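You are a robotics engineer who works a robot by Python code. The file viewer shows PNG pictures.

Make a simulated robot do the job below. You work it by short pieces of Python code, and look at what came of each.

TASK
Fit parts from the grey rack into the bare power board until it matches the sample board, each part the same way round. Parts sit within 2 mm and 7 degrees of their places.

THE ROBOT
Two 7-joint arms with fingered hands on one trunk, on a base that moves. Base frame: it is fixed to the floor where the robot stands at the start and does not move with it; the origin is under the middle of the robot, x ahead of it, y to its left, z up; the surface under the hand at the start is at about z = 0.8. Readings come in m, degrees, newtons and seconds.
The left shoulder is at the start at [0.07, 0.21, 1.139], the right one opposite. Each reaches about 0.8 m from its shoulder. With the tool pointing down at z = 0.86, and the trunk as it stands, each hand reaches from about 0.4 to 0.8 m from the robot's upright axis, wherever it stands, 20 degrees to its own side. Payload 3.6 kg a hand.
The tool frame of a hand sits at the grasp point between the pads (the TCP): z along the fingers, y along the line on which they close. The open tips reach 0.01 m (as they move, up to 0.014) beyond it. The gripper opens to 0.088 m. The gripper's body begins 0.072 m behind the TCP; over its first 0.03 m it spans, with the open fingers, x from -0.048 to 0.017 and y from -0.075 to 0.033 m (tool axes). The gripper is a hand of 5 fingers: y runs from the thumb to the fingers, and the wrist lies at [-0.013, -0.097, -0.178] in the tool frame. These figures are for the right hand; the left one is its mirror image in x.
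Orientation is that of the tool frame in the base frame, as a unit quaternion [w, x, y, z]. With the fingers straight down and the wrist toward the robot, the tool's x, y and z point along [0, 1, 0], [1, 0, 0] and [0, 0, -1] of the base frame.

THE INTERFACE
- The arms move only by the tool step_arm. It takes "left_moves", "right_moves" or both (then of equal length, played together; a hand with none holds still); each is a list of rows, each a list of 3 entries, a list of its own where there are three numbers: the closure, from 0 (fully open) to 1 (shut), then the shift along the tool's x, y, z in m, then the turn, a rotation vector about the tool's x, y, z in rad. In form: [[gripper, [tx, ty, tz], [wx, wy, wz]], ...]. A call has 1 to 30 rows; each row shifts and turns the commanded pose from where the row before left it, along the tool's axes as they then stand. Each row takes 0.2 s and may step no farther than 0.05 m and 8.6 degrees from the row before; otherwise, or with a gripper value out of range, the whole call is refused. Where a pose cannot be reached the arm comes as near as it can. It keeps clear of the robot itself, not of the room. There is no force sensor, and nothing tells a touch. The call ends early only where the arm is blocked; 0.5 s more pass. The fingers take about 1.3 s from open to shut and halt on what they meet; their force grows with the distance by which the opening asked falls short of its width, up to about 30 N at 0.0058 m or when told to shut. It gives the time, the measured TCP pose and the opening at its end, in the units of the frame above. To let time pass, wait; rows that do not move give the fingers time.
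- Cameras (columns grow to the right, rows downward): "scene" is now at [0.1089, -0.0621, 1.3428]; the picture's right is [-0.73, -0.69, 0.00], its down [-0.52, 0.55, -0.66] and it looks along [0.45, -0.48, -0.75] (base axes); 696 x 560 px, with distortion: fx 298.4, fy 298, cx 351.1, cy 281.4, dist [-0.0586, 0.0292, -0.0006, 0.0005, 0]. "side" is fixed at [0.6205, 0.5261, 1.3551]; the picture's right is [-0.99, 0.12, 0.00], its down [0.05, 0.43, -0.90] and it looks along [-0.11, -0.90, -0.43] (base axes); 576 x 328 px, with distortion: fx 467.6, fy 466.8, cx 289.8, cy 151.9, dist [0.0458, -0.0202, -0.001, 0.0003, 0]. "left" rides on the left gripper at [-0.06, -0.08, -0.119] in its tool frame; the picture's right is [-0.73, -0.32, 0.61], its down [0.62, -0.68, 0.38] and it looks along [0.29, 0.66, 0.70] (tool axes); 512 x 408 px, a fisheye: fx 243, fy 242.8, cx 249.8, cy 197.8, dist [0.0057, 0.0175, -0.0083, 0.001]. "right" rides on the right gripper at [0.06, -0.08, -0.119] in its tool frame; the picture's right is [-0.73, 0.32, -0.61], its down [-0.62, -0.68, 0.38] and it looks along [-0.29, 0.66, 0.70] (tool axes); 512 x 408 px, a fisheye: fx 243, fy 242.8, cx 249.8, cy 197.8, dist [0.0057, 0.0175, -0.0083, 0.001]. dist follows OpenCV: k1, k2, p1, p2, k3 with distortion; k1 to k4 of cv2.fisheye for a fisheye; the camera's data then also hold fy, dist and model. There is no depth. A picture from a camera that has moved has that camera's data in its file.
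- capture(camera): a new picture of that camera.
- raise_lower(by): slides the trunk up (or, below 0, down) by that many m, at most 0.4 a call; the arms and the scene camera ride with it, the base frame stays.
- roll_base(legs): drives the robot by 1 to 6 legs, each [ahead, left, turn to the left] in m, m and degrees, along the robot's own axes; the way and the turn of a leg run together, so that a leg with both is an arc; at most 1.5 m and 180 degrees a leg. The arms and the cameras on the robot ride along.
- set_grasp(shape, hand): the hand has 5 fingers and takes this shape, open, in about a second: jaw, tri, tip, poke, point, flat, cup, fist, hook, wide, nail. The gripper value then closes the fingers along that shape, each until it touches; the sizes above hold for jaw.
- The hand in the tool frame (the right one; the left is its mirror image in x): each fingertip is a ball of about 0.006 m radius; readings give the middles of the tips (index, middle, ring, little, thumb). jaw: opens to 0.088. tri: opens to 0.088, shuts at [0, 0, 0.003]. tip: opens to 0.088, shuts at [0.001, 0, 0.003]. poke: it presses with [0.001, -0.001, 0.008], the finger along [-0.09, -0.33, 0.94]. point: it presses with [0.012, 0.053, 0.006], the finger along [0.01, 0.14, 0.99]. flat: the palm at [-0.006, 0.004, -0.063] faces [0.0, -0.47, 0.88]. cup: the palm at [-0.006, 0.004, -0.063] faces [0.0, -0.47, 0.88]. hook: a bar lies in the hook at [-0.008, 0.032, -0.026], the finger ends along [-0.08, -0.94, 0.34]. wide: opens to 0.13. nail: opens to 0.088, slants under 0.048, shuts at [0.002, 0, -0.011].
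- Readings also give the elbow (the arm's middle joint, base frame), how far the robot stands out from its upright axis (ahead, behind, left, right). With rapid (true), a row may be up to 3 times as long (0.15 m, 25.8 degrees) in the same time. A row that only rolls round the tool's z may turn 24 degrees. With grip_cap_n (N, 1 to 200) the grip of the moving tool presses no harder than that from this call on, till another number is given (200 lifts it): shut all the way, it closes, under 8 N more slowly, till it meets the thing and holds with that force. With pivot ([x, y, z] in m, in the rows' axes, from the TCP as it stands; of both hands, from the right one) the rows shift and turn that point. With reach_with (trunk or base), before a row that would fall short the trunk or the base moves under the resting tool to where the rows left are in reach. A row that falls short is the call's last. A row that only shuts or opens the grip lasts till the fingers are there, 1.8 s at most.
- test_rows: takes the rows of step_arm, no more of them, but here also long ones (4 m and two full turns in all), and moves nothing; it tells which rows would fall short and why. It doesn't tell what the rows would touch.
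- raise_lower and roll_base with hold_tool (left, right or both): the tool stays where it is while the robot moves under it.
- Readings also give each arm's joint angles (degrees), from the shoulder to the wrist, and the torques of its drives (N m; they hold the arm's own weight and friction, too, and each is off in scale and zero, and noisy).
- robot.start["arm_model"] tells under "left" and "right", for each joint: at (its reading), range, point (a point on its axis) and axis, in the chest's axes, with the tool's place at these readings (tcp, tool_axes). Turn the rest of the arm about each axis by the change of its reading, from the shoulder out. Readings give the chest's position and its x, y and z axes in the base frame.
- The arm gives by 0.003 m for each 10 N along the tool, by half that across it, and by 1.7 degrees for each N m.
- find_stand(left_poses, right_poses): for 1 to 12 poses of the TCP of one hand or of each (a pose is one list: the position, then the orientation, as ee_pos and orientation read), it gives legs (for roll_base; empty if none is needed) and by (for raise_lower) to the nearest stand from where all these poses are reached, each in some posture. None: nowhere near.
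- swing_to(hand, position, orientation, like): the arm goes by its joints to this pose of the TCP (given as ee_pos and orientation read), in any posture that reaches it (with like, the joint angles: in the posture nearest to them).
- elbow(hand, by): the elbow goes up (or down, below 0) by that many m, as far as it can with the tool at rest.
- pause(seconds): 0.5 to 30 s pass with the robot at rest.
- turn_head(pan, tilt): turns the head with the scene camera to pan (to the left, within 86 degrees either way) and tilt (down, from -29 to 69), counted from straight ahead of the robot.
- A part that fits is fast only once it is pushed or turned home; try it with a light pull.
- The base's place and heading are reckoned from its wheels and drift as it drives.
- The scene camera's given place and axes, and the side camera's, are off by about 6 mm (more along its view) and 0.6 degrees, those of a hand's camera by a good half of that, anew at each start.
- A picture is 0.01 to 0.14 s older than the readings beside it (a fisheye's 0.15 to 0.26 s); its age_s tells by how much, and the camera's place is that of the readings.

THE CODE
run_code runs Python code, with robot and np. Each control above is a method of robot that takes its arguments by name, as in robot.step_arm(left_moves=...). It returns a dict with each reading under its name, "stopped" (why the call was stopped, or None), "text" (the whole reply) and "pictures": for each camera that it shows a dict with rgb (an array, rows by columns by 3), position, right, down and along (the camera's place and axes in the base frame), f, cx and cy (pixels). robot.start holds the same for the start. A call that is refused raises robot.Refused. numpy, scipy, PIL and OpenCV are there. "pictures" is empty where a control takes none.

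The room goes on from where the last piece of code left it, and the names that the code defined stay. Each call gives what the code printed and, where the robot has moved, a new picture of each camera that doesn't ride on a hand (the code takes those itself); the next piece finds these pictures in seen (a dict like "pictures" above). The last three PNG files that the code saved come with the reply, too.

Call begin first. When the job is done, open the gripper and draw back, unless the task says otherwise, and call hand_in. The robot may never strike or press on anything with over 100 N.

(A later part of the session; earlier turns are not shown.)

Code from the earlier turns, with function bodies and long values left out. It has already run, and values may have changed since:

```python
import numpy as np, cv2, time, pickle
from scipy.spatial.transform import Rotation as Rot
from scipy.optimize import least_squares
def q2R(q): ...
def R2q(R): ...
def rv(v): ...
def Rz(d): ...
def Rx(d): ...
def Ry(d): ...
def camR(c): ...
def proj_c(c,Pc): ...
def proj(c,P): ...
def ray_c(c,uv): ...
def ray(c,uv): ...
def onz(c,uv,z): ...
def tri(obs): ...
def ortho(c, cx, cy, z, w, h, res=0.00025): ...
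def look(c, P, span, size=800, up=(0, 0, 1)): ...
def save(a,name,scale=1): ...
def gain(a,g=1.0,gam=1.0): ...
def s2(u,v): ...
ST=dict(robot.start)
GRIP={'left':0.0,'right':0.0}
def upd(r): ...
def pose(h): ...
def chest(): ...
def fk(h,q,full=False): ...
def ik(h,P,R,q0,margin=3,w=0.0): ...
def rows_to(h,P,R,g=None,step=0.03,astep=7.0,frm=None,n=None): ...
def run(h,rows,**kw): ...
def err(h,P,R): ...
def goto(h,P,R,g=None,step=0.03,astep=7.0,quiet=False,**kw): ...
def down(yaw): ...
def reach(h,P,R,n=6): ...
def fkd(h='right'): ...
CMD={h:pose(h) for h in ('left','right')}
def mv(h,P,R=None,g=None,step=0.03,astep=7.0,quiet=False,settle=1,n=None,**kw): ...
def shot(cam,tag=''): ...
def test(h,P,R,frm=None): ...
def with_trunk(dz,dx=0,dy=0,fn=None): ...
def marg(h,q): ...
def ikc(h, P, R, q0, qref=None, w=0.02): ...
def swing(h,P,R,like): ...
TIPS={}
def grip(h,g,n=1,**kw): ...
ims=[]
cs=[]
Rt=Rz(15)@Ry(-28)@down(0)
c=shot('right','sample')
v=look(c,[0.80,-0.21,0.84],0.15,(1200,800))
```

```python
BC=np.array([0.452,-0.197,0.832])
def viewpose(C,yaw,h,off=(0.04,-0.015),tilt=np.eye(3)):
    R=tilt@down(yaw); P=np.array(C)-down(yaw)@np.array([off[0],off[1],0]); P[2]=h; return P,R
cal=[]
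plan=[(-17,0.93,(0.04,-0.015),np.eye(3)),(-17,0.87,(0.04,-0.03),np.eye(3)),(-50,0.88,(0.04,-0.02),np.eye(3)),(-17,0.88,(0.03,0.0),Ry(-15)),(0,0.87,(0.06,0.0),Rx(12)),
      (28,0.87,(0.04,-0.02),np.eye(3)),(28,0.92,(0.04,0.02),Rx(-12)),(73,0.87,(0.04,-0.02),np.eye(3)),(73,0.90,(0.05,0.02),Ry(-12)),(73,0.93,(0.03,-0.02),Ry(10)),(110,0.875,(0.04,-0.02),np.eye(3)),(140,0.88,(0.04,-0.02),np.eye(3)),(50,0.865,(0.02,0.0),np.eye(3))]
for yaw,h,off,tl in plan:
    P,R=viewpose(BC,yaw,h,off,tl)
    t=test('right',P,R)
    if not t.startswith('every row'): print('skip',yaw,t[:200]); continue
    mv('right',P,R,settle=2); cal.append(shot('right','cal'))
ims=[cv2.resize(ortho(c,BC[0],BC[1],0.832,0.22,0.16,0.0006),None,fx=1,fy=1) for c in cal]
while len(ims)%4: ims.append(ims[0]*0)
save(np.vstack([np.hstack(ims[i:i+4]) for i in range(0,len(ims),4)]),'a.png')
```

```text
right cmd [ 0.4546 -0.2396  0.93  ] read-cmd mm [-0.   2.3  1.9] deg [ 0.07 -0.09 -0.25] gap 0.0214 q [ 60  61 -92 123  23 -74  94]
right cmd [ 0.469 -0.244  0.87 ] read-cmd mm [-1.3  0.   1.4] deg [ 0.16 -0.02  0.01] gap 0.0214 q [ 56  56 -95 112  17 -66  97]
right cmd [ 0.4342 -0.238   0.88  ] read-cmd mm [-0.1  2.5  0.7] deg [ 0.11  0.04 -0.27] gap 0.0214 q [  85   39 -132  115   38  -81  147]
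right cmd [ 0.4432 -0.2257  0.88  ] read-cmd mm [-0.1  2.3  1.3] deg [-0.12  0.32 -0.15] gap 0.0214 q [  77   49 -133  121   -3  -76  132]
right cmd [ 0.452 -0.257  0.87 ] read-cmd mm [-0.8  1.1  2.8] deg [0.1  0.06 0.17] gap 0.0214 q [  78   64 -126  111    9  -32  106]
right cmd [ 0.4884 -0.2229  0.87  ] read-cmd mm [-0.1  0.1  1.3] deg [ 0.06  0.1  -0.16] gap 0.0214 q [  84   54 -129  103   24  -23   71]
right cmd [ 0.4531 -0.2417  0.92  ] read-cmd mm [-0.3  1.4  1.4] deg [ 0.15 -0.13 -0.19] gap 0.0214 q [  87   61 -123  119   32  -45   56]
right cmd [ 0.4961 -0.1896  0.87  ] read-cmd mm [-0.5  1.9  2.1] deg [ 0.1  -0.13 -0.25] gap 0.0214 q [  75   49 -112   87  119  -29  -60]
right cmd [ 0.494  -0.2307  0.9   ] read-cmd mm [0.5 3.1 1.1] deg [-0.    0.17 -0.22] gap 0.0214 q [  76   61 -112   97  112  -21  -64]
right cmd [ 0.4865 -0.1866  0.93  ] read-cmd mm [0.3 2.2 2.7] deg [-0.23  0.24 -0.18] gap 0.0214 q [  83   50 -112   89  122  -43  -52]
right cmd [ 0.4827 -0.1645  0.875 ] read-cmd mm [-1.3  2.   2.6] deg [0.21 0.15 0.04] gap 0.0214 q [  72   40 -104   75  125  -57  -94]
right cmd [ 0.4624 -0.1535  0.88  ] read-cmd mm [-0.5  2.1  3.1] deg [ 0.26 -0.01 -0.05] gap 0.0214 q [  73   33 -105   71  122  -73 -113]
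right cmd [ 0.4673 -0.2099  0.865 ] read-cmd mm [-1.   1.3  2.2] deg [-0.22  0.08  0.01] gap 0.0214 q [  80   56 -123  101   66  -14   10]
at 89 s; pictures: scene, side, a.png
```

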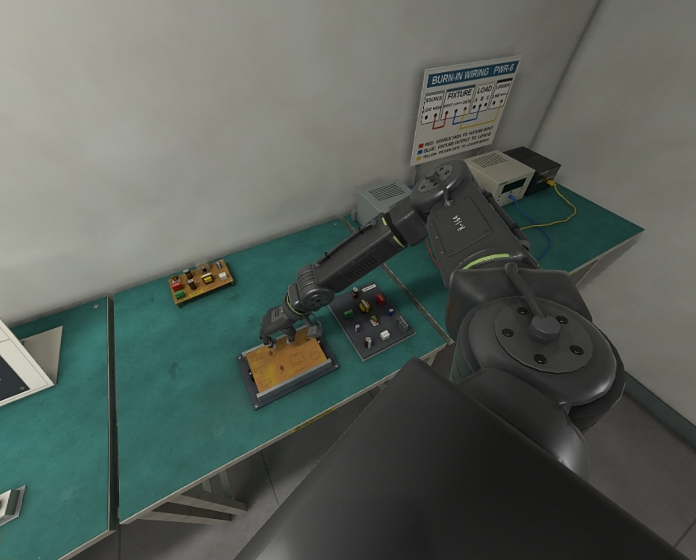

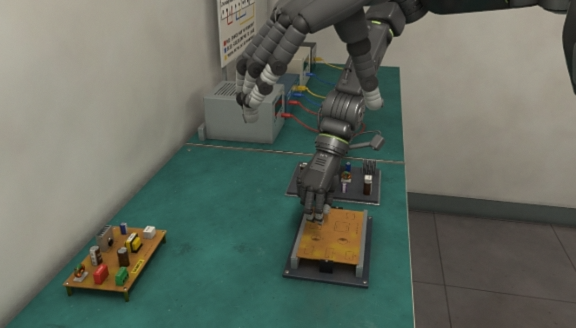

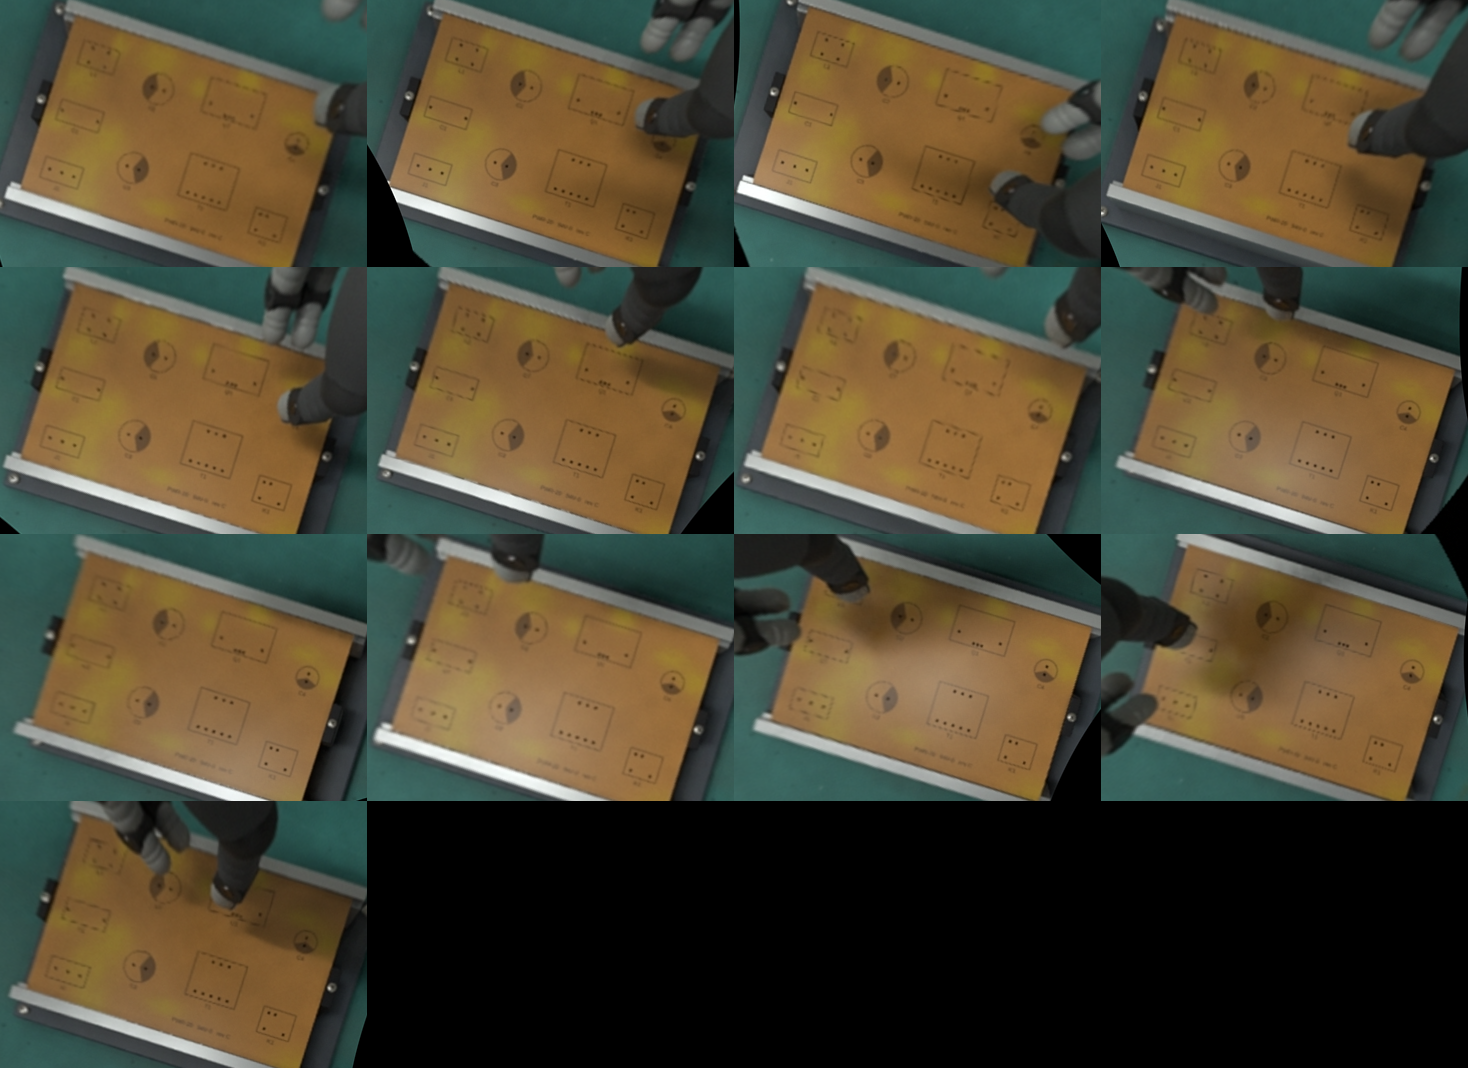

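```python
lib4=r'''
from scipy import ndimage as ndi
def darkresp(img,res):
    g=np.log(img[...,0].astype(np.float32)*0.6+img[...,1].astype(np.float32)*0.4+6)
    return cv2.GaussianBlur(g,(0,0),0.0013/res)-cv2.GaussianBlur(g,(0,0),0.00055/res)
def o2w(ij,cx,cy,z,W,H,res):
    ij=np.asarray(ij,float); return np.stack([cx-(ij[...,1]-(H-1)/2)*res,cy-(ij[...,0]-(W-1)/2)*res,np.full(ij.shape[:-1],z)],-1)
def w2o(P,cx,cy,W,H,res):
    P=np.asarray(P,float); return np.stack([(cy-P[...,1])/res+(W-1)/2,(cx-P[...,0])/res+(H-1)/2],-1)
def detect(c,HP,search=0.008,loc=0.0012,thr=0.02):
    res=0.0002; cx,cy,z=HP[:,0].mean(),HP[:,1].mean(),HP[:,2].mean(); W,H=1100,800
    im=ortho(c,cx,cy,z,W*res,H*res,res); D=darkresp(im,res)
    f=cv2.GaussianBlur(im.astype(np.float32),(0,0),6)
    ok=((f[...,0]-f[...,2])>0.22*f[...,0])&(f[...,0]>35)
    ok=cv2.erode(ok.astype(np.uint8),np.ones((13,13)))>0
    D=D*ok
    p=w2o(HP,cx,cy,W,H,res); s=int(search/res); sh=np.zeros(2)
    if s>0:
        Dp=np.pad(np.clip(cv2.GaussianBlur(D,(0,0),2),0,0.08),s+60); acc=np.zeros((2*s+1,2*s+1))
        for u,v in np.round(p).astype(int): acc+=Dp[v+60:v+60+2*s+1,u+60:u+60+2*s+1]
        i,j=np.unravel_index(acc.argmax(),acc.shape); sh=np.array([j-s,i-s])
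    out={}; L=int(loc/res)
    for k,(u,v) in enumerate(np.round(p+sh).astype(int)):
        if u<L+2 or v<L+2 or u>W-L-3 or v>H-L-3 or not ok[v,u]: continue
        w=D[v-L:v+L+1,u-L:u+L+1]; i,j=np.unravel_index(w.argmax(),w.shape)
        if w.max()<thr or i in(0,2*L) or j in(0,2*L): continue
        dx=(w[i,j-1]-w[i,j+1])/(2*(w[i,j-1]-2*w[i,j]+w[i,j+1])-1e-12); dy=(w[i-1,j]-w[i+1,j])/(2*(w[i-1,j]-2*w[i,j]+w[i+1,j])-1e-12)
        out[k]=proj(c,o2w([u-L+j+dx,v-L+i+dy],cx,cy,z,W,H,res))
    return out
def setcam(c,p,R):
    d=dict(c); d['position']=np.array(p); d['right'],d['down'],d['along']=R[:,0].copy(),R[:,1].copy(),R[:,2].copy(); return d
'''
open('lib4.py','w').write(lib4); exec(lib4)
hp0={'L1':[(366,227),(414,242),(353,269),(400,285)],'C1':[(274,414),(381,448)],'J1':[(237,591),(274,602),(310,613)],'C2':[(545,344),(581,355)],'C3':[(470,581),(506,592)],
'Q1':[(720,393),(844,431),(764,429),(776,433),(788,436)],'T1':[(706,572),(730,580),(753,587),(652,660),(676,667),(700,675),(723,682),(747,690)],'C4':[(983,501),(975,525)],'K1':[(872,724),(891,730),(857,772),(914,790)]}
HN=[k for k in hp0 for _ in hp0[k]]; HP=o2w(np.array([p for k in hp0 for p in hp0[k]]),0.45,-0.2,0.832,1300,1000,0.0002)
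# nominal hand-eye from readings
he=[(c['tR'].T@(c['position']-c['tp']),c['tR'].T@camR(c)) for c in cal]
print(np.array([h[0] for h in he])*1000)
HEp0=np.mean([h[0] for h in he],0); HER0=Rot.from_matrix([h[1] for h in he]).mean().as_matrix()
print(HEp0,HER0,np.degrees([Rot.from_matrix(h[1]@HER0.T).as_rotvec() for h in he]).round(2))
obs=[detect(c,HP) for c in cal]; print([len(o) for o in obs])
def bundle(cal,obs,HP,HEp,HER,src='read'):
    n=len(cal); m=len(HP)
    def unpack(x):
        hp=HEp+x[:3]*1e-3; hR=rv(x[3:6]*np.pi/180)@HER
        Pn=np.c_[HP[:,:2]+x[7:7+2*m].reshape(m,2)*1e-3,np.full(m,HP[0,2]+x[6]*1e-3)]
        d=x[7+2*m:].reshape(n,6); return hp,hR,Pn,d
    def base(c):
        return (c['tp'],c['tR']) if src=='read' else c['cmd'][c['cam']]
    def f(x):
        hp,hR,Pn,d=unpack(x); r=[]
        for c,o,di in zip(cal,obs,d):
            p,R=base(c); p=p+di[:3]*1e-3; R=rv(di[3:]*np.pi/180)@R
            ks=list(o); uv=proj_c(c,(Pn[ks]-(p+R@hp))@(R@hR)); e=(uv-np.array([o[k] for k in ks])).ravel()/0.2
            r.append(np.sign(e)*np.sqrt(2*(np.sqrt(1+e*e)-1))); r.append(di/np.array([.8,.8,.8,.15,.15,.15]))
        r.append(x[:3]/4); r.append(x[3:6]/0.5); r.append(x[7:7+2*m]/30)
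        return np.concatenate(r)
    s=least_squares(f,np.zeros(7+2*m+6*n)); return unpack(s.x)+(s,)
for src in ('read','cmd'):
    hp,hR,Pn,d,s=bundle(cal,obs,HP,HEp0,HER0,src)
    cov=np.linalg.inv(s.jac.T@s.jac)
    print(src,'he',s.x[:7].round(2),'sd',np.sqrt(np.diag(cov))[:7].round(2),'rms',np.sqrt(np.mean(s.fun**2))); print(d.round(2)); print(d.std(0))
```

```text
[[  58.2801  -79.8777 -119.2011]
 [  62.1645  -78.652  -120.4938]
 [  59.8248  -79.3052 -121.7105]
 [  59.1726  -79.5651 -120.508 ]
 [  60.6003  -79.9424 -119.3611]
 [  58.2825  -79.2651 -121.2185]
 [  57.8497  -78.6078 -121.3148]
 [  59.9145  -79.9631 -118.583 ]
 [  59.789   -81.3455 -120.1416]
 [  60.3361  -81.6157 -118.4508]
 [  58.5798  -82.0712 -118.7783]
 [  60.4398  -80.3467 -119.8366]
 [  56.2305  -79.336  -120.6797]]
[ 0.0593 -0.08   -0.12  ] [[-0.7262 -0.6234 -0.2898]
 [ 0.3227 -0.6813  0.657 ]
 [-0.607   0.3836  0.6959]] [[-0.02  0.06 -0.24]
 [ 0.01 -0.1   0.07]
 [ 0.03 -0.12  0.08]
 [-0.1  -0.02  0.02]
 [ 0.04 -0.05  0.1 ]
 [ 0.17  0.01 -0.01]
 [-0.03  0.09  0.03]
 [ 0.02  0.07 -0.01]
 [ 0.07 -0.05 -0.02]
 [-0.08  0.08 -0.05]
 [-0.11 -0.03  0.09]
 [-0.06 -0.06 -0.02]
 [ 0.08  0.12 -0.04]]
[32, 32, 29, 30, 29, 31, 31, 32, 32, 27, 26, 31, 30]
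read he [-0.39  1.33 -4.34 -0.1  -0.37  0.19  1.22] sd [0.51 0.61 1.8  0.06 0.06 0.3  1.71] rms 0.5541808147438726
[[ 0.74 -0.77  0.83 -0.04 -0.04  0.46]
 [ 0.42  1.85  1.79 -0.03 -0.01  0.14]
 [-1.03 -0.78  0.24 -0.1   0.07  0.17]
 [-0.58 -0.42  1.08  0.02 -0.12  0.03]
 [ 0.07  1.32 -1.1  -0.16 -0.06 -0.29]
 [ 0.14  1.23  0.11  0.06  0.1  -0.07]
 [ 0.97  0.77  0.69  0.09 -0.06  0.03]
 [-0.06  0.97 -0.38 -0.1   0.08  0.09]
 [-0.69 -1.85  0.56 -0.08 -0.    0.04]
 [ 0.25 -1.78 -1.6  -0.07 -0.14 -0.01]
 [ 0.25  0.25 -0.46 -0.11  0.1  -0.6 ]
 [-0.64  0.43 -0.99 -0.1   0.08 -0.05]
 [ 0.13 -1.16 -0.77 -0.07  0.03  0.04]]
[0.5637 1.1692 0.9455 0.0689 0.0785 0.2364]
cmd he [-0.53  1.67 -3.93 -0.06 -0.38  0.24 -1.09] sd [0.51 0.61 1.8  0.06 0.06 0.3  1.71] rms 0.518743990941587
[[ 1.33  0.01  0.79  0.02 -0.12  0.34]
 [-0.33  0.41  1.35  0.01 -0.07  0.24]
 [-0.47  0.21 -0.96 -0.05  0.05  0.02]
 [-0.33  0.22  0.37 -0.08  0.07  0.03]
 [-0.27  0.77 -0.1  -0.13 -0.06 -0.04]
 [ 0.34 -0.26 -0.41  0.06  0.11 -0.12]
 [ 1.13  0.73  0.28  0.16 -0.13 -0.06]
 [-0.18  1.   -0.21 -0.03  0.01 -0.04]
 [ 0.03 -0.55 -0.19 -0.09  0.07 -0.06]
 [ 0.6  -1.62 -0.81 -0.14 -0.1  -0.08]
 [-0.74  0.33  0.29  0.    0.16 -0.46]
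 [-0.6   0.58  0.11  0.03  0.07  0.04]
 [-0.53 -1.73 -0.52 -0.22  0.06  0.17]]
[0.6343 0.8241 0.6122 0.0934 0.0908 0.1853]
at 89 s; pictures: none, as the robot has not moved
```

```python
HP=Pn.copy(); HEp,HER=hp,hR
def corrected(c,di=np.zeros(6)):
    p,R=c['cmd'][c['cam']]; p=p+di[:3]*1e-3; R=rv(di[3:]*np.pi/180)@R
    return setcam(c,p+R@HEp,R@HER)
cc=[corrected(c,di) for c,di in zip(cal,d)]
obs=[detect(c,HP,search=0,loc=0.0009) for c in cc]
hp,hR,Pn,d,s=bundle(cal,obs,HP,np.array([0.06,-0.08,-0.119]),HER0,'cmd'); print(s.x[:7])
HP=Pn.copy(); HEp,HER=hp,hR; cc=[corrected(c,di) for c,di in zip(cal,d)]
print('resid px',[round(float(np.sqrt(np.mean([(proj(c,HP[k])-o[k])**2 for k in o]))),2) for c,o in zip(cc,obs)])
HNa=np.array(HN)
# board angle from rows
prs=[(0,1),(2,3),(4,5),(6,8),(13,14),(21,25),(18,20),(30,31)]
vs=sum(HP[b]-HP[a] for a,b in prs); BA=np.degrees(np.arctan2(vs[1],vs[0]))+90; print('board yaw',BA)
U=Rz(BA)@np.array([0,-1,0.]); V=Rz(BA)@np.array([1,0,0.]); O=HP.mean(0); print(O,U,V)
uv=np.c_[(HP-O)@U,(HP-O)@V]*1000
for k in hp0: print(k,uv[HNa==k].mean(0).round(2),(uv[HNa==k]-uv[HNa==k].mean(0)).round(2).tolist())
def orthoB(c,C,w,h,res=0.0002,yaw=None):
    yaw=BA if yaw is None else yaw
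    u=Rz(yaw)@np.array([0,-1,0.]); v=Rz(yaw)@np.array([1,0,0.])
    W=int(round(w/res)); H=int(round(h/res)); jj,ii=np.meshgrid(np.arange(W),np.arange(H))
    P=np.asarray(C)+((jj-(W-1)/2)*res)[...,None]*u-((ii-(H-1)/2)*res)[...,None]*v
    p=proj(c,P).astype(np.float32); return cv2.remap(c['rgb'],p[...,0],p[...,1],cv2.INTER_CUBIC)
st=np.array([orthoB(c,O,0.21,0.14,0.00015) for c in cc]).astype(float)
BOARDIMG=np.median(st,0)
save(gain(BOARDIMG,1.4),'a.png')
```

```text
[-1.1338  1.6665 -4.737  -0.0637 -0.3868  0.2697 -0.2393]
resid px [0.09, 0.16, 0.13, 0.13, 0.09, 0.08, 0.11, 0.09, 0.11, 0.11, 0.09, 0.11, 0.11]
board yaw -17.60438300450366
[ 0.4463 -0.2008  0.8307] [-0.3024 -0.9532  0.    ] [ 0.9532 -0.3024  0.    ]
L1 [-64.78  37.36] [[-5.06, 4.49], [5.0, 4.58], [-5.08, -4.53], [5.14, -4.54]]
C1 [-64.79  -0.21] [[-11.43, 0.03], [11.43, -0.03]]
J1 [-64.81 -36.74] [[-7.68, -0.01], [-0.01, 0.02], [7.7, -0.01]]
C2 [-24.18  30.24] [[-3.78, -0.01], [3.78, 0.01]]
C3 [-24.27 -20.6 ] [[-3.8, 0.02], [3.8, -0.02]]
Q1 [22.54 29.03] [[-13.21, 2.77], [13.26, 2.79], [-2.63, -1.88], [0.06, -1.84], [2.52, -1.84]]
T1 [ 22.5  -17.06] [[-5.05, 12.68], [-0.01, 12.7], [5.11, 12.71], [-10.17, -7.62], [-5.08, -7.6], [-0.03, -7.61], [5.07, -7.61], [10.15, -7.65]]
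C4 [67.31 24.27] [[-0.0, 2.5], [0.0, -2.5]]
K1 [ 63.18 -28.82] [[-4.07, 5.05], [0.01, 5.09], [-4.07, -5.05], [8.12, -5.09]]
at 89 s; pictures: a.png
```

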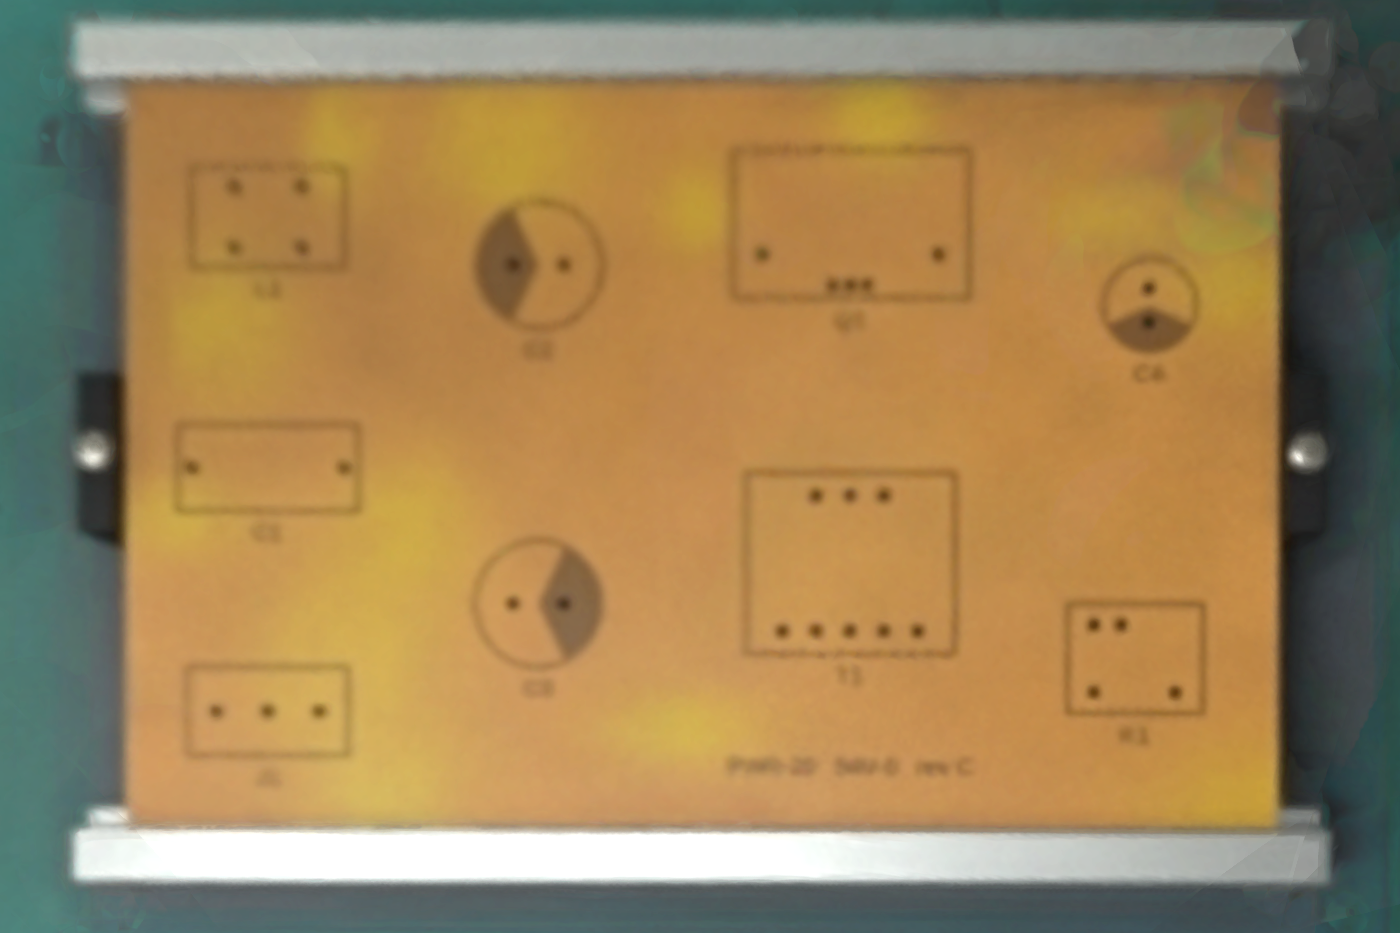

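```python
plan=[(28,0.90,(0.04,-0.07),np.eye(3)),(28,1.0,(0.04,-0.08),np.eye(3)),(28,1.0,(0.11,0.0),np.eye(3)),(28,0.92,(0.11,0.02),np.eye(3)),(28,0.90,(0.02,0.05),np.eye(3)),(28,0.88,(-0.03,0.0),np.eye(3)),
      (28,0.885,(0.02,0.0),Ry(-25)),(28,0.885,(0.04,-0.02),Rx(25)),(50,0.885,(0.04,-0.02),Ry(20)),(28,0.885,(0.03,0.0),Rx(-22))]
new=[]
for yaw,h,off,tl in plan:
    P,R=viewpose(BC,yaw,h,off,tl)
    t=test('right',P,R)
    if not t.startswith('every row'): print('skip',yaw,t[:200]); continue
    mv('right',P,R,settle=2); new.append(shot('right','cal'))
o2=[detect(corrected(c),HP,search=0.004) for c in new]; print([len(o) for o in o2])
cal+=new; obs+=o2
for src in ('read','cmd'):
    hp,hR,Pn,d,s=bundle(cal,obs,HP,np.array([0.06,-0.08,-0.119]),HER0,src)
    cov=np.linalg.inv(s.jac.T@s.jac)
    print(src,'he',s.x[:7].round(2),'sd',np.sqrt(np.diag(cov))[:7].round(2),'scale',np.linalg.norm(Pn[4]-Pn[31])/np.linalg.norm(HP[4]-HP[31]),Pn.mean(0)); print(d.std(0))
print(d.round(2))
```

```text
right cmd [ 0.5326 -0.1995  0.9   ] read-cmd mm [-0.4  2.2  0. ] deg [ 0.1  -0.06 -0.1 ] gap 0.0214 q [  72   53 -104   99   47  -32   42]
right cmd [ 0.5414 -0.1948  1.    ] read-cmd mm [ 0.7 -0.4 -0.6] deg [-0.06 -0.1  -0.1 ] gap 0.0214 q [  86   56 -103  106   61  -41   35]
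right cmd [ 0.5036 -0.2941  1.    ] read-cmd mm [ 0.1  1.4 -0.3] deg [ 0.06  0.1  -0.01] gap 0.0214 q [  86   73 -105  110   72  -36   16]
right cmd [ 0.486  -0.3035  0.92  ] read-cmd mm [-2.5  1.7  3.3] deg [ 0.1  -0.06 -0.01] gap 0.0214 q [  77   71 -110  106   60  -25   23]
right cmd [ 0.4172 -0.2381  0.9   ] read-cmd mm [-0.1 -0.5  0.6] deg [ 0.06  0.1  -0.01] gap 0.0214 q [  63   72 -103  121   28  -34   52]
right cmd [ 0.4379 -0.1705  0.88  ] read-cmd mm [-1.3  0.5  1.1] deg [-0.1   0.06 -0.01] gap 0.0214 q [  60   58 -101  116   23  -42   60]
right cmd [ 0.4614 -0.2147  0.885 ] read-cmd mm [-0.4  0.7  0.1] deg [ 0.33  0.42 -0.03] gap 0.0214 q [ 39  65 -87 115 -28 -36  84]
right cmd [ 0.4884 -0.2229  0.885 ] read-cmd mm [-1.2 -1.2  0.6] deg [0.02 0.34 0.01] gap 0.0214 q [  70   62 -115   94   11    7   86]
right cmd [ 0.4955 -0.2074  0.885 ] read-cmd mm [1.1 0.6 1.7] deg [-0.01 -0.04 -0.25] gap 0.0214 q [  98   35 -148   82  -22   26  128]
skip 28 right hand would fall short: row 5 (row 5: joint 5, 6, 7 at its end (1 is at the shoulder); short by 0.003 m and 3.0 degrees; another posture of the arm reaches the last pose; with reach_with the robo
[19, 29, 31, 22, 28, 27, 24, 32, 32]
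read he [-1.01  2.17 -0.27 -0.15 -0.35  0.56 -0.21] sd [0.38 0.38 1.05 0.05 0.05 0.17 0.98] scale 0.9874646986105721 [ 0.446  -0.199   0.8305]
[0.7212 1.1988 0.9806 0.0859 0.0903 0.2224]
cmd he [-1.01  1.96 -3.18 -0.11 -0.33  0.81  0.09] sd [0.38 0.38 1.05 0.05 0.05 0.17 0.97] scale 0.9927783906425507 [ 0.4465 -0.2006  0.8308]
[0.8227 0.9386 1.1    0.0839 0.1276 0.2009]
[[ 1.63  0.15  0.79  0.04 -0.09  0.27]
 [-0.11  0.54  1.84 -0.02 -0.03  0.17]
 [-0.13  0.3  -0.6  -0.05  0.09 -0.05]
 [ 0.06  0.39  0.86 -0.13  0.15 -0.03]
 [ 0.01  1.14  0.2  -0.08 -0.09 -0.09]
 [ 0.56 -0.03 -0.05  0.1   0.14 -0.18]
 [ 1.29  1.54  0.16  0.19 -0.08 -0.13]
 [-0.08  1.26  0.17 -0.02  0.01 -0.11]
 [-0.47 -0.01 -0.17 -0.14  0.08 -0.15]
 [ 0.8  -1.2  -0.98 -0.09 -0.18 -0.15]
 [-0.74  0.51  0.67  0.02  0.14 -0.54]
 [-0.66  0.68  0.48  0.06  0.   -0.05]
 [-0.2  -1.1  -0.16 -0.18  0.06  0.12]
 [-0.51  0.58 -1.7  -0.02 -0.02  0.54]
 [ 1.75  0.28 -2.65  0.05 -0.37  0.03]
 [ 0.17 -1.13  0.79 -0.03 -0.09  0.1 ]
 [-1.21 -0.61  2.7   0.09  0.1   0.11]
 [-0.51 -1.16 -0.37 -0.03  0.01 -0.03]
 [-1.76 -2.52 -0.01  0.04 -0.05  0.03]
 [ 0.23  0.03 -1.15  0.02  0.25  0.06]
 [-0.32  0.62 -0.16  0.   -0.    0.14]
 [ 0.19 -0.26 -0.65 -0.05  0.06 -0.17]]
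at 102 s; pictures: scene, side
```

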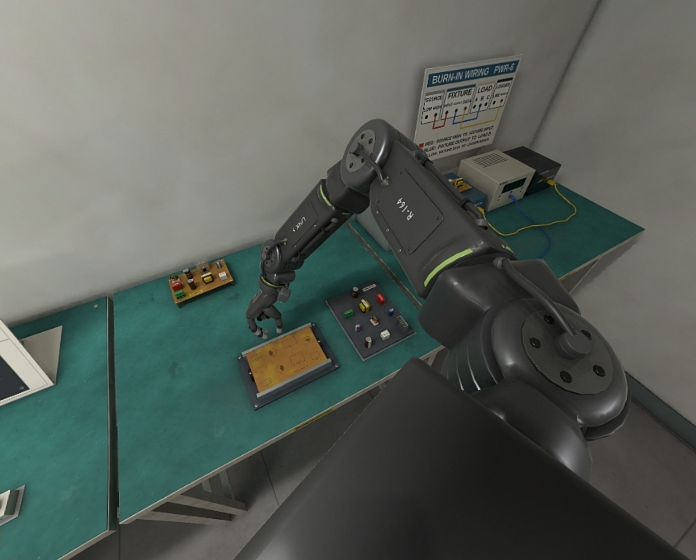

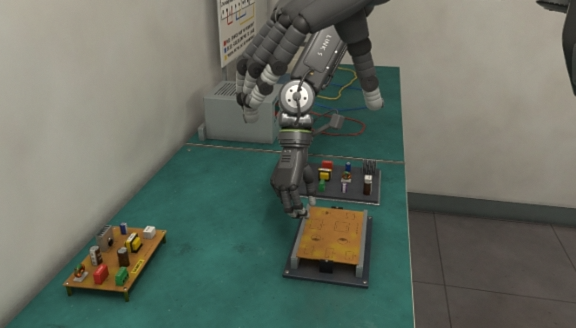

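```python
uvs=np.c_[(Pn-Pn.mean(0))@U,(Pn-Pn.mean(0))@V]*1000
sc_=(22.5+20+20+26+12+10+10)/((uvs[5,0]-uvs[4,0])+(uvs[25,0]-uvs[21,0])+(uvs[18:21,1].mean()-uvs[21:26,1].mean())+(uvs[14,0]-uvs[13,0])+(uvs[31,0]-uvs[30,0])+(uvs[28:30,1].mean()-uvs[30:32,1].mean())+(uvs[[1,3],0].mean()-uvs[[0,2],0].mean()))
vs=sum(Pn[b]-Pn[a] for a,b in prs)+2*(Pn[21:26].mean(0)*0); vcol=(Pn[0:4].mean(0)-Pn[6:9].mean(0))
BA=0.5*(np.degrees(np.arctan2(vs[1],vs[0]))+90+np.degrees(np.arctan2(vcol[1],vcol[0]))); print(sc_,BA)
U=Rz(BA)@np.array([0,-1,0.]); V=Rz(BA)@np.array([1,0,0.]); Z=np.array([0,0,1.])
HB=np.c_[(Pn-Pn.mean(0))@U,(Pn-Pn.mean(0))@V]*sc_
def fit_he(cal,obs,HB,O0,BA0,w=(0.34,0.33,0.33)):
    n=len(cal); hp0_=np.array([0.06,-0.08,-0.119])
    base=[]
    for c in cal:
        p1,R1=c['cmd'][c['cam']]; p2,R2=c['tp'],c['tR']; R3=camR(c)@HER0.T; p3=c['position']-R3@hp0_
        base.append((w[0]*p1+w[1]*p2+w[2]*p3,Rot.from_matrix([R1,R2,R3]).mean(w).as_matrix()))
    def un(x):
        a=BA0+x[9]; P=O0+x[6:9]*1e-3+HB[:,:1]*(Rz(a)@[0,-1,0])+HB[:,1:]*(Rz(a)@[1,0,0])
        return hp0_+x[:3]*1e-3,rv(np.radians(x[3:6]))@HER0,P,x[10:].reshape(n,6)
    def f(x):
        hp,hR,P,d=un(x); r=[]
        for c,o,di,(p,R) in zip(cal,obs,d,base):
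            p=p+di[:3]*1e-3; R=rv(np.radians(di[3:]))@R; ks=list(o)
            e=(proj_c(c,(P[ks]-(p+R@hp))@(R@hR))-np.array([o[k] for k in ks])).ravel()/0.15
            r.append(np.sign(e)*np.sqrt(2*(np.sqrt(1+e*e)-1))); r.append(di/np.array([.7,.7,.7,.1,.1,.15]))
        r.append(x[:3]/3); r.append(x[3:6]/0.4); return np.concatenate(r)
    s=least_squares(f,np.zeros(10+6*n)); return un(s.x)+(s,)
for w in [(1,0,0),(0,1,0),(0,0,1),(0,.5,.5),(.34,.33,.33)]:
    hp,hR,P,d,s=fit_he(cal,obs,HB,Pn.mean(0),BA,w); print(w,s.x[:10].round(2),'sd pose',d.std(0).round(2))
HEp,HER,HP=hp,hR,P; BA=BA+s.x[9]; O=HP.mean(0); U=Rz(BA)@np.array([0,-1,0.]); V=Rz(BA)@np.array([1,0,0.]); print(O,BA,HEp)
RC=np.array([0.395,-0.44,0.812])
mv('right',[0.47,-0.30,0.93],down(20))
rk=[]
for yaw,h,off,C in [(0,0.90,(0.04,-0.02),RC),(-17,0.88,(0.04,-0.02),RC+[0.05,-0.015,0]),(-17,0.88,(0.04,-0.03),RC+[-0.04,0.01,0]),(-62,0.885,(0.04,-0.02),RC),(28,0.88,(0.04,-0.02),RC),(73,0.88,(0.04,-0.02),RC+[0.03,0,0]),(73,0.88,(0.04,-0.02),RC+[-0.05,0,0]),(105,0.885,(0.04,-0.02),RC)]:
    P,R=viewpose(C,yaw,h,off)
    t=test('right',P,R)
    if not t.startswith('every row'): print('skip',yaw,t[:200]); continue
    mv('right',P,R,settle=2); rk.append(shot('right','rack'))
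ims=[gain(orthoB(corrected(c),RC,0.19,0.25,0.0005),1.4) for c in rk]
while len(ims)%4: ims.append(ims[0]*0)
save(np.vstack([np.hstack(ims[i:i+4]) for i in range(0,len(ims),4)]),'a.png')
```

```text
0.9916882164924951 -18.228376396084172
(1, 0, 0) [-1.21  2.53 -2.11 -0.1  -0.33  0.77  0.02  0.01  0.51  0.04] sd pose [0.82 0.99 1.24 0.07 0.1  0.21]
(0, 1, 0) [-1.08  2.35  0.08 -0.14 -0.36  0.5  -0.51  1.59 -0.1   0.2 ] sd pose [0.74 1.22 1.01 0.07 0.07 0.23]
(0, 0, 1) [-0.92  2.27 -0.86 -0.16 -0.36  0.58  0.24  0.9   1.93  0.11] sd pose [1.   0.93 1.16 0.08 0.07 0.21]
(0, 0.5, 0.5) [-1.    2.31 -0.39 -0.15 -0.36  0.54 -0.14  1.24  0.92  0.16] sd pose [0.72 0.99 0.97 0.07 0.06 0.22]
(0.34, 0.33, 0.33) [-1.07  2.39 -0.97 -0.13 -0.35  0.62 -0.08  0.82  0.78  0.12] sd pose [0.67 0.9  0.99 0.06 0.07 0.21]
[ 0.4464 -0.1998  0.8315] -18.109401297452813 [ 0.0589 -0.0776 -0.12  ]
right cmd [ 0.47 -0.3   0.93] read-cmd mm [-2.8  0.9  1.8] deg [ 0.25 -0.04  0.04] gap 0.0214 q [   0   34    2  113 -138   73  172]
right cmd [ 0.415 -0.48   0.9  ] read-cmd mm [-1.3  0.5  1.9] deg [0. 0. 0.] gap 0.0214 q [ -14   36   26  100 -132   65  164]
right cmd [ 0.4524 -0.4991  0.88  ] read-cmd mm [-1.7 -0.7  0.8] deg [ 0.32 -0.05 -0.41] gap 0.0214 q [  -1   25   28   93 -152   67  173]
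right cmd [ 0.372 -0.477  0.88 ] read-cmd mm [-0.2  0.5 -0.2] deg [ 0.23 -0.12 -0.15] gap 0.0214 q [ -16   19   35  109 -149   68  172]
skip -62 right hand would fall short: row 2, 3, 4, 5, 6 (row 2: joint 5, 7 at its end (1 is at the shoulder); short by 0.001 m and 3.0 degrees; another posture of the arm reaches the last pose; with reach_with
right cmd [ 0.4314 -0.4659  0.88  ] read-cmd mm [-0.9  0.2  0.1] deg [-0.04  0.16 -0.1 ] gap 0.0214 q [  -6   41   19   86 -112   68  131]
right cmd [ 0.4691 -0.4326  0.88  ] read-cmd mm [-1.5  1.5  0.2] deg [0.28 0.31 0.2 ] gap 0.0214 q [ 25  54 -24  61 -84  78  89]
right cmd [ 0.3891 -0.4326  0.88  ] read-cmd mm [-1.3  0.6  0.3] deg [ 0.13  0.1  -0.02] gap 0.0214 q [  4  71 -25  81 -67  63  89]
right cmd [ 0.4285 -0.4103  0.885 ] read-cmd mm [-1.2  2.3 -1.7] deg [0.31 0.27 0.06] gap 0.0214 q [ 45  62 -64  64 -65  81  65]
at 118 s; pictures: scene, side, a.png
```

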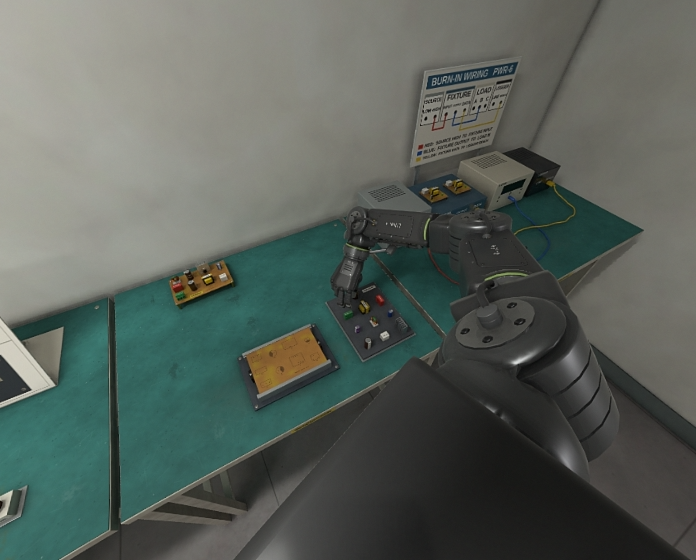

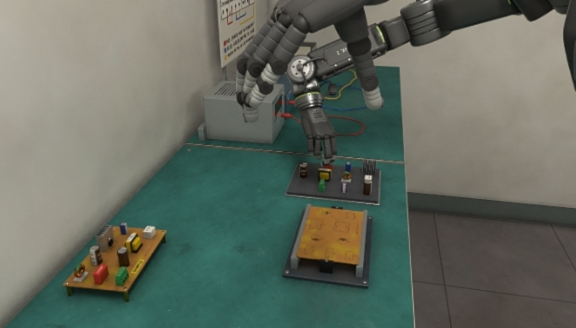

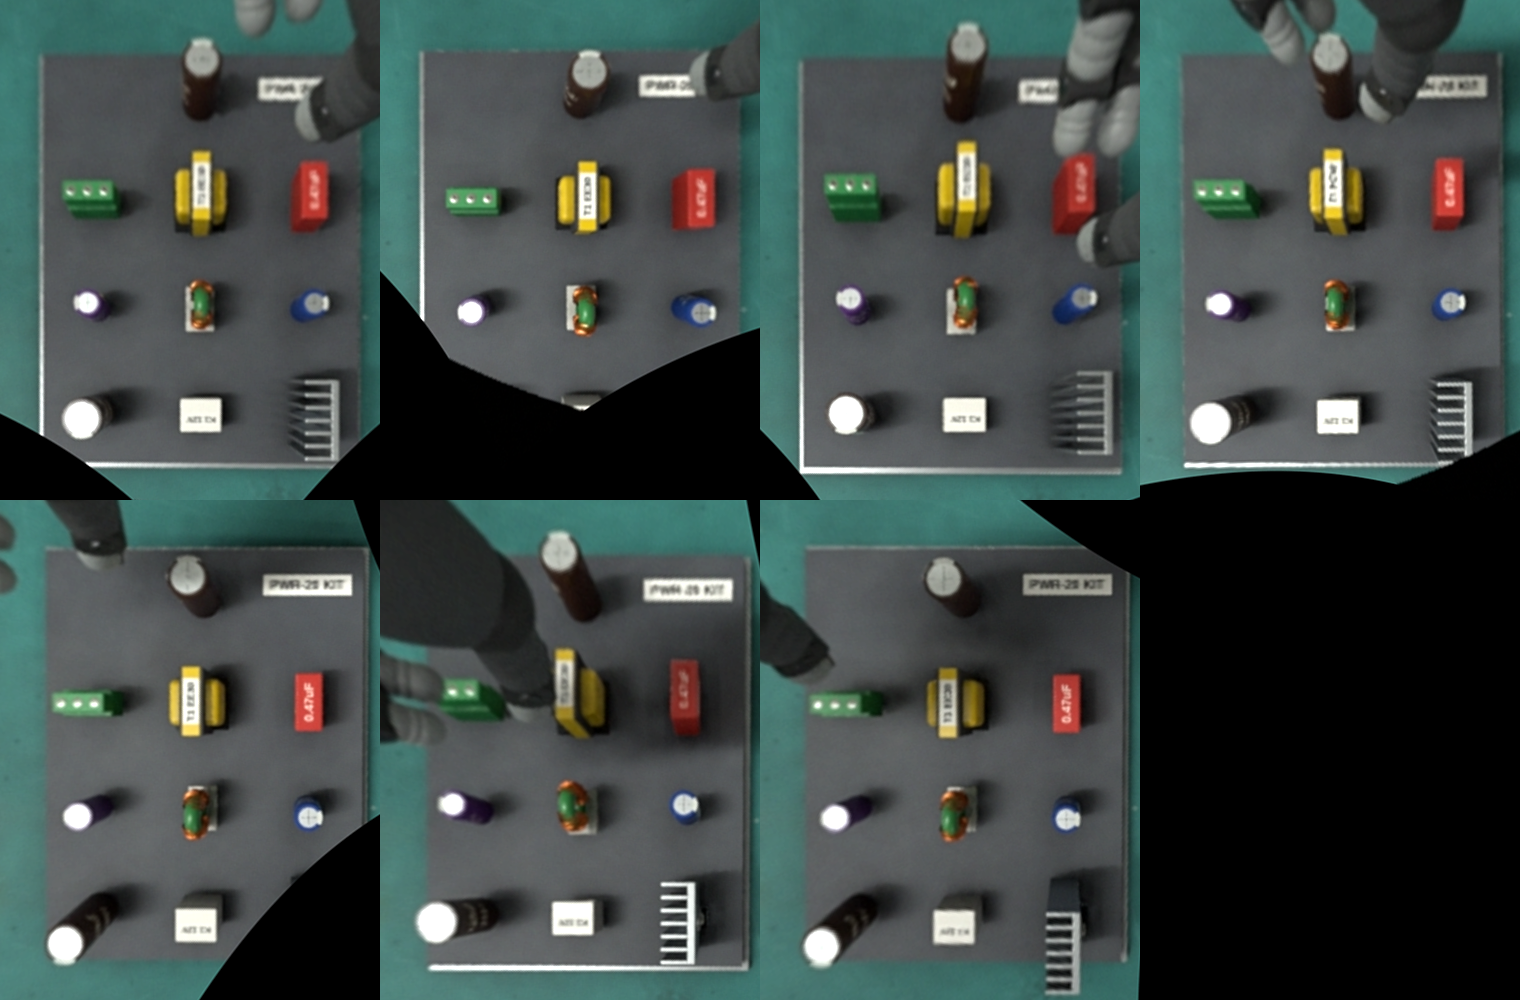

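```python
def meas(c):
    # best guess of tool pose from command + two readings, and the camera from it
    hp0_=np.array([0.06,-0.08,-0.119])
    p1,R1=c['cmd'][c['cam']]; p2,R2=c['tp'],c['tR']; R3=camR(c)@HER0.T; p3=c['position']-R3@hp0_
    return (p1+p2+p3)/3,Rot.from_matrix([R1,R2,R3]).mean().as_matrix()
def camfrom(c,p,R):
    d=setcam(c,p+R@HEp,R@HER); d['P']=p; d['R']=R; return d
def mcam(c,di=np.zeros(6)):
    p,R=meas(c); return camfrom(c,p+di[:3]*1e-3,rv(np.radians(di[3:]))@R)
picks={'A':{0:(202,60),1:(210,73),2:(208,45),3:(191,53),4:(187,74),5:(180,53),6:(183,78)},
'J1':{0:(88,190),1:(91,199),2:(90,184),3:(76,190),4:(77,205),6:(76,205)},
'T1':{0:(202,189),1:(208,198),2:(207,179),3:(193,187),4:(191,201),5:(185,185),6:(188,203)},
'C1':{0:(316,188),1:(321,198),3:(309,188),4:(309,202),5:(304,186),6:(307,203)},
'P':{0:(88,302),1:(91,311),2:(89,299),3:(80,303),4:(77,317),5:(72,304),6:(74,317)},
'L1':{0:(203,302),1:(207,313),2:(207,297),3:(196,303),4:(195,318),5:(191,305),6:(193,320)},
'C4':{0:(315,302),1:(322,313),2:(323,298),3:(311,302),4:(309,317),5:(305,303),6:(307,318)},
'B':{0:(81,418),2:(86,413),3:(70,423),4:(66,444),5:(56,422),6:(61,446)},
'K1':{0:(201,415),2:(205,415),3:(198,417),4:(196,426),5:(192,418),6:(194,428)},
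'Q1':{0:(321,420),2:(336,413),5:(298,423),6:(303,452)},
'KIT':{4:(307,85),5:(308,90),6:(307,85)},
'cNL':{0:(41,465),2:(41,470),3:(44,465),5:(49,468)},'cFL':{0:(41,56),1:(41,52),2:(41,60),3:(43,55),4:(47,48),6:(46,47)},'cFR':{3:(362,54),4:(367,49),5:(370,58)},'cNR':{2:(361,471),5:(369,468),6:(366,461)}}
RO={}
for k,o in picks.items():
    RO[k]={i:proj(corrected(rk[i]),RC+(u-189.5)*0.0005*U-(v-249.5)*0.0005*V) for i,(u,v) in o.items()}
def bundle2(cams,RO,sig=0.4,P0=None):
    names=list(RO); n=len(cams)
    P0=np.array([tri([(mcam(cams[i]),RO[k][i]) for i in RO[k]])[0] for k in names])
    base=[meas(c) for c in cams]
    def f(x):
        P=P0+x[:3*len(names)].reshape(-1,3)*1e-3; d=x[3*len(names):].reshape(n,6); r=[]
        for i,c in enumerate(cams):
            p=base[i][0]+d[i,:3]*1e-3; R=rv(np.radians(d[i,3:]))@base[i][1]
            ks=[j for j,k in enumerate(names) if i in RO[k]]
            if ks:
                e=(proj_c(c,(P[ks]-(p+R@HEp))@(R@HER))-np.array([RO[names[j]][i] for j in ks])).ravel()/sig
                r.append(np.sign(e)*np.sqrt(2*(np.sqrt(1+e*e)-1)))
            r.append(d[i]/np.array([.8,.8,.8,.07,.07,.2]))
        return np.concatenate(r)
    s=least_squares(f,np.zeros(3*len(names)+6*n))
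    P=P0+s.x[:3*len(names)].reshape(-1,3)*1e-3; d=s.x[3*len(names):].reshape(n,6)
    return dict(zip(names,P)),d,s
RP,dr,s=bundle2(rk,RO); print(dr.round(2),np.sqrt(np.mean(s.fun**2)))
for k,p in RP.items(): print(k,p,'uv',np.round([(p-RC)@U*1000,(p-RC)@V*1000],1))
rc=[mcam(c,di) for c,di in zip(rk,dr)]
rows=[]
for k in ['A','B','J1','T1','C1','L1','C4','K1','Q1']:
    rows.append(np.vstack([gain(orthoB(c,RP[k],0.04,0.04,0.00025),1.3) for c in rc]))
save(np.hstack(rows),'a.png')
```

```text
[[-0.26  0.06  0.19 -0.01 -0.01  0.08]
 [-0.43  0.95  0.61  0.01 -0.    0.26]
 [ 0.25 -0.1  -0.25 -0.   -0.01  0.08]
 [-0.73 -0.26  0.18  0.02  0.02 -0.21]
 [ 0.05 -0.26 -0.58  0.    0.02 -0.12]
 [ 1.22  0.05 -0.42 -0.   -0.02 -0.04]
 [-0.1  -0.44  0.27 -0.02  0.    0.  ]] 0.7088918756201713
A [ 0.464  -0.4686  0.84  ] uv [ 5.8 74.4]
J1 [ 0.429  -0.4024  0.8316] uv [-46.3  20.6]
T1 [ 0.4133 -0.4521  0.834 ] uv [ 5.8 21.1]
C1 [ 0.3974 -0.5017  0.8317] uv [57.9 21.5]
P [ 0.3808 -0.3863  0.8305] uv [-46.7 -30.2]
L1 [ 0.3639 -0.4367  0.8314] uv [  6.5 -30.6]
C4 [ 0.3481 -0.4858  0.8313] uv [ 58.1 -30.3]
B [ 0.3311 -0.3702  0.8407] uv [-46.5 -82.4]
K1 [ 0.3147 -0.4199  0.8262] uv [  5.9 -82.5]
Q1 [ 0.2989 -0.4682  0.845 ] uv [ 56.6 -82.6]
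KIT [ 0.4546 -0.5207  0.8097] uv [58.1 81.8]
cNL [ 0.3138 -0.333   0.8058] uv [ -76.5 -110.4]
cFL [ 0.5172 -0.3987  0.8039] uv [-77.2 103.3]
cFR [ 0.4647 -0.5573  0.8042] uv [ 89.8 102.7]
cNR [ 0.2621 -0.49    0.8054] uv [  88.9 -110.8]
at 118 s; pictures: a.png
```

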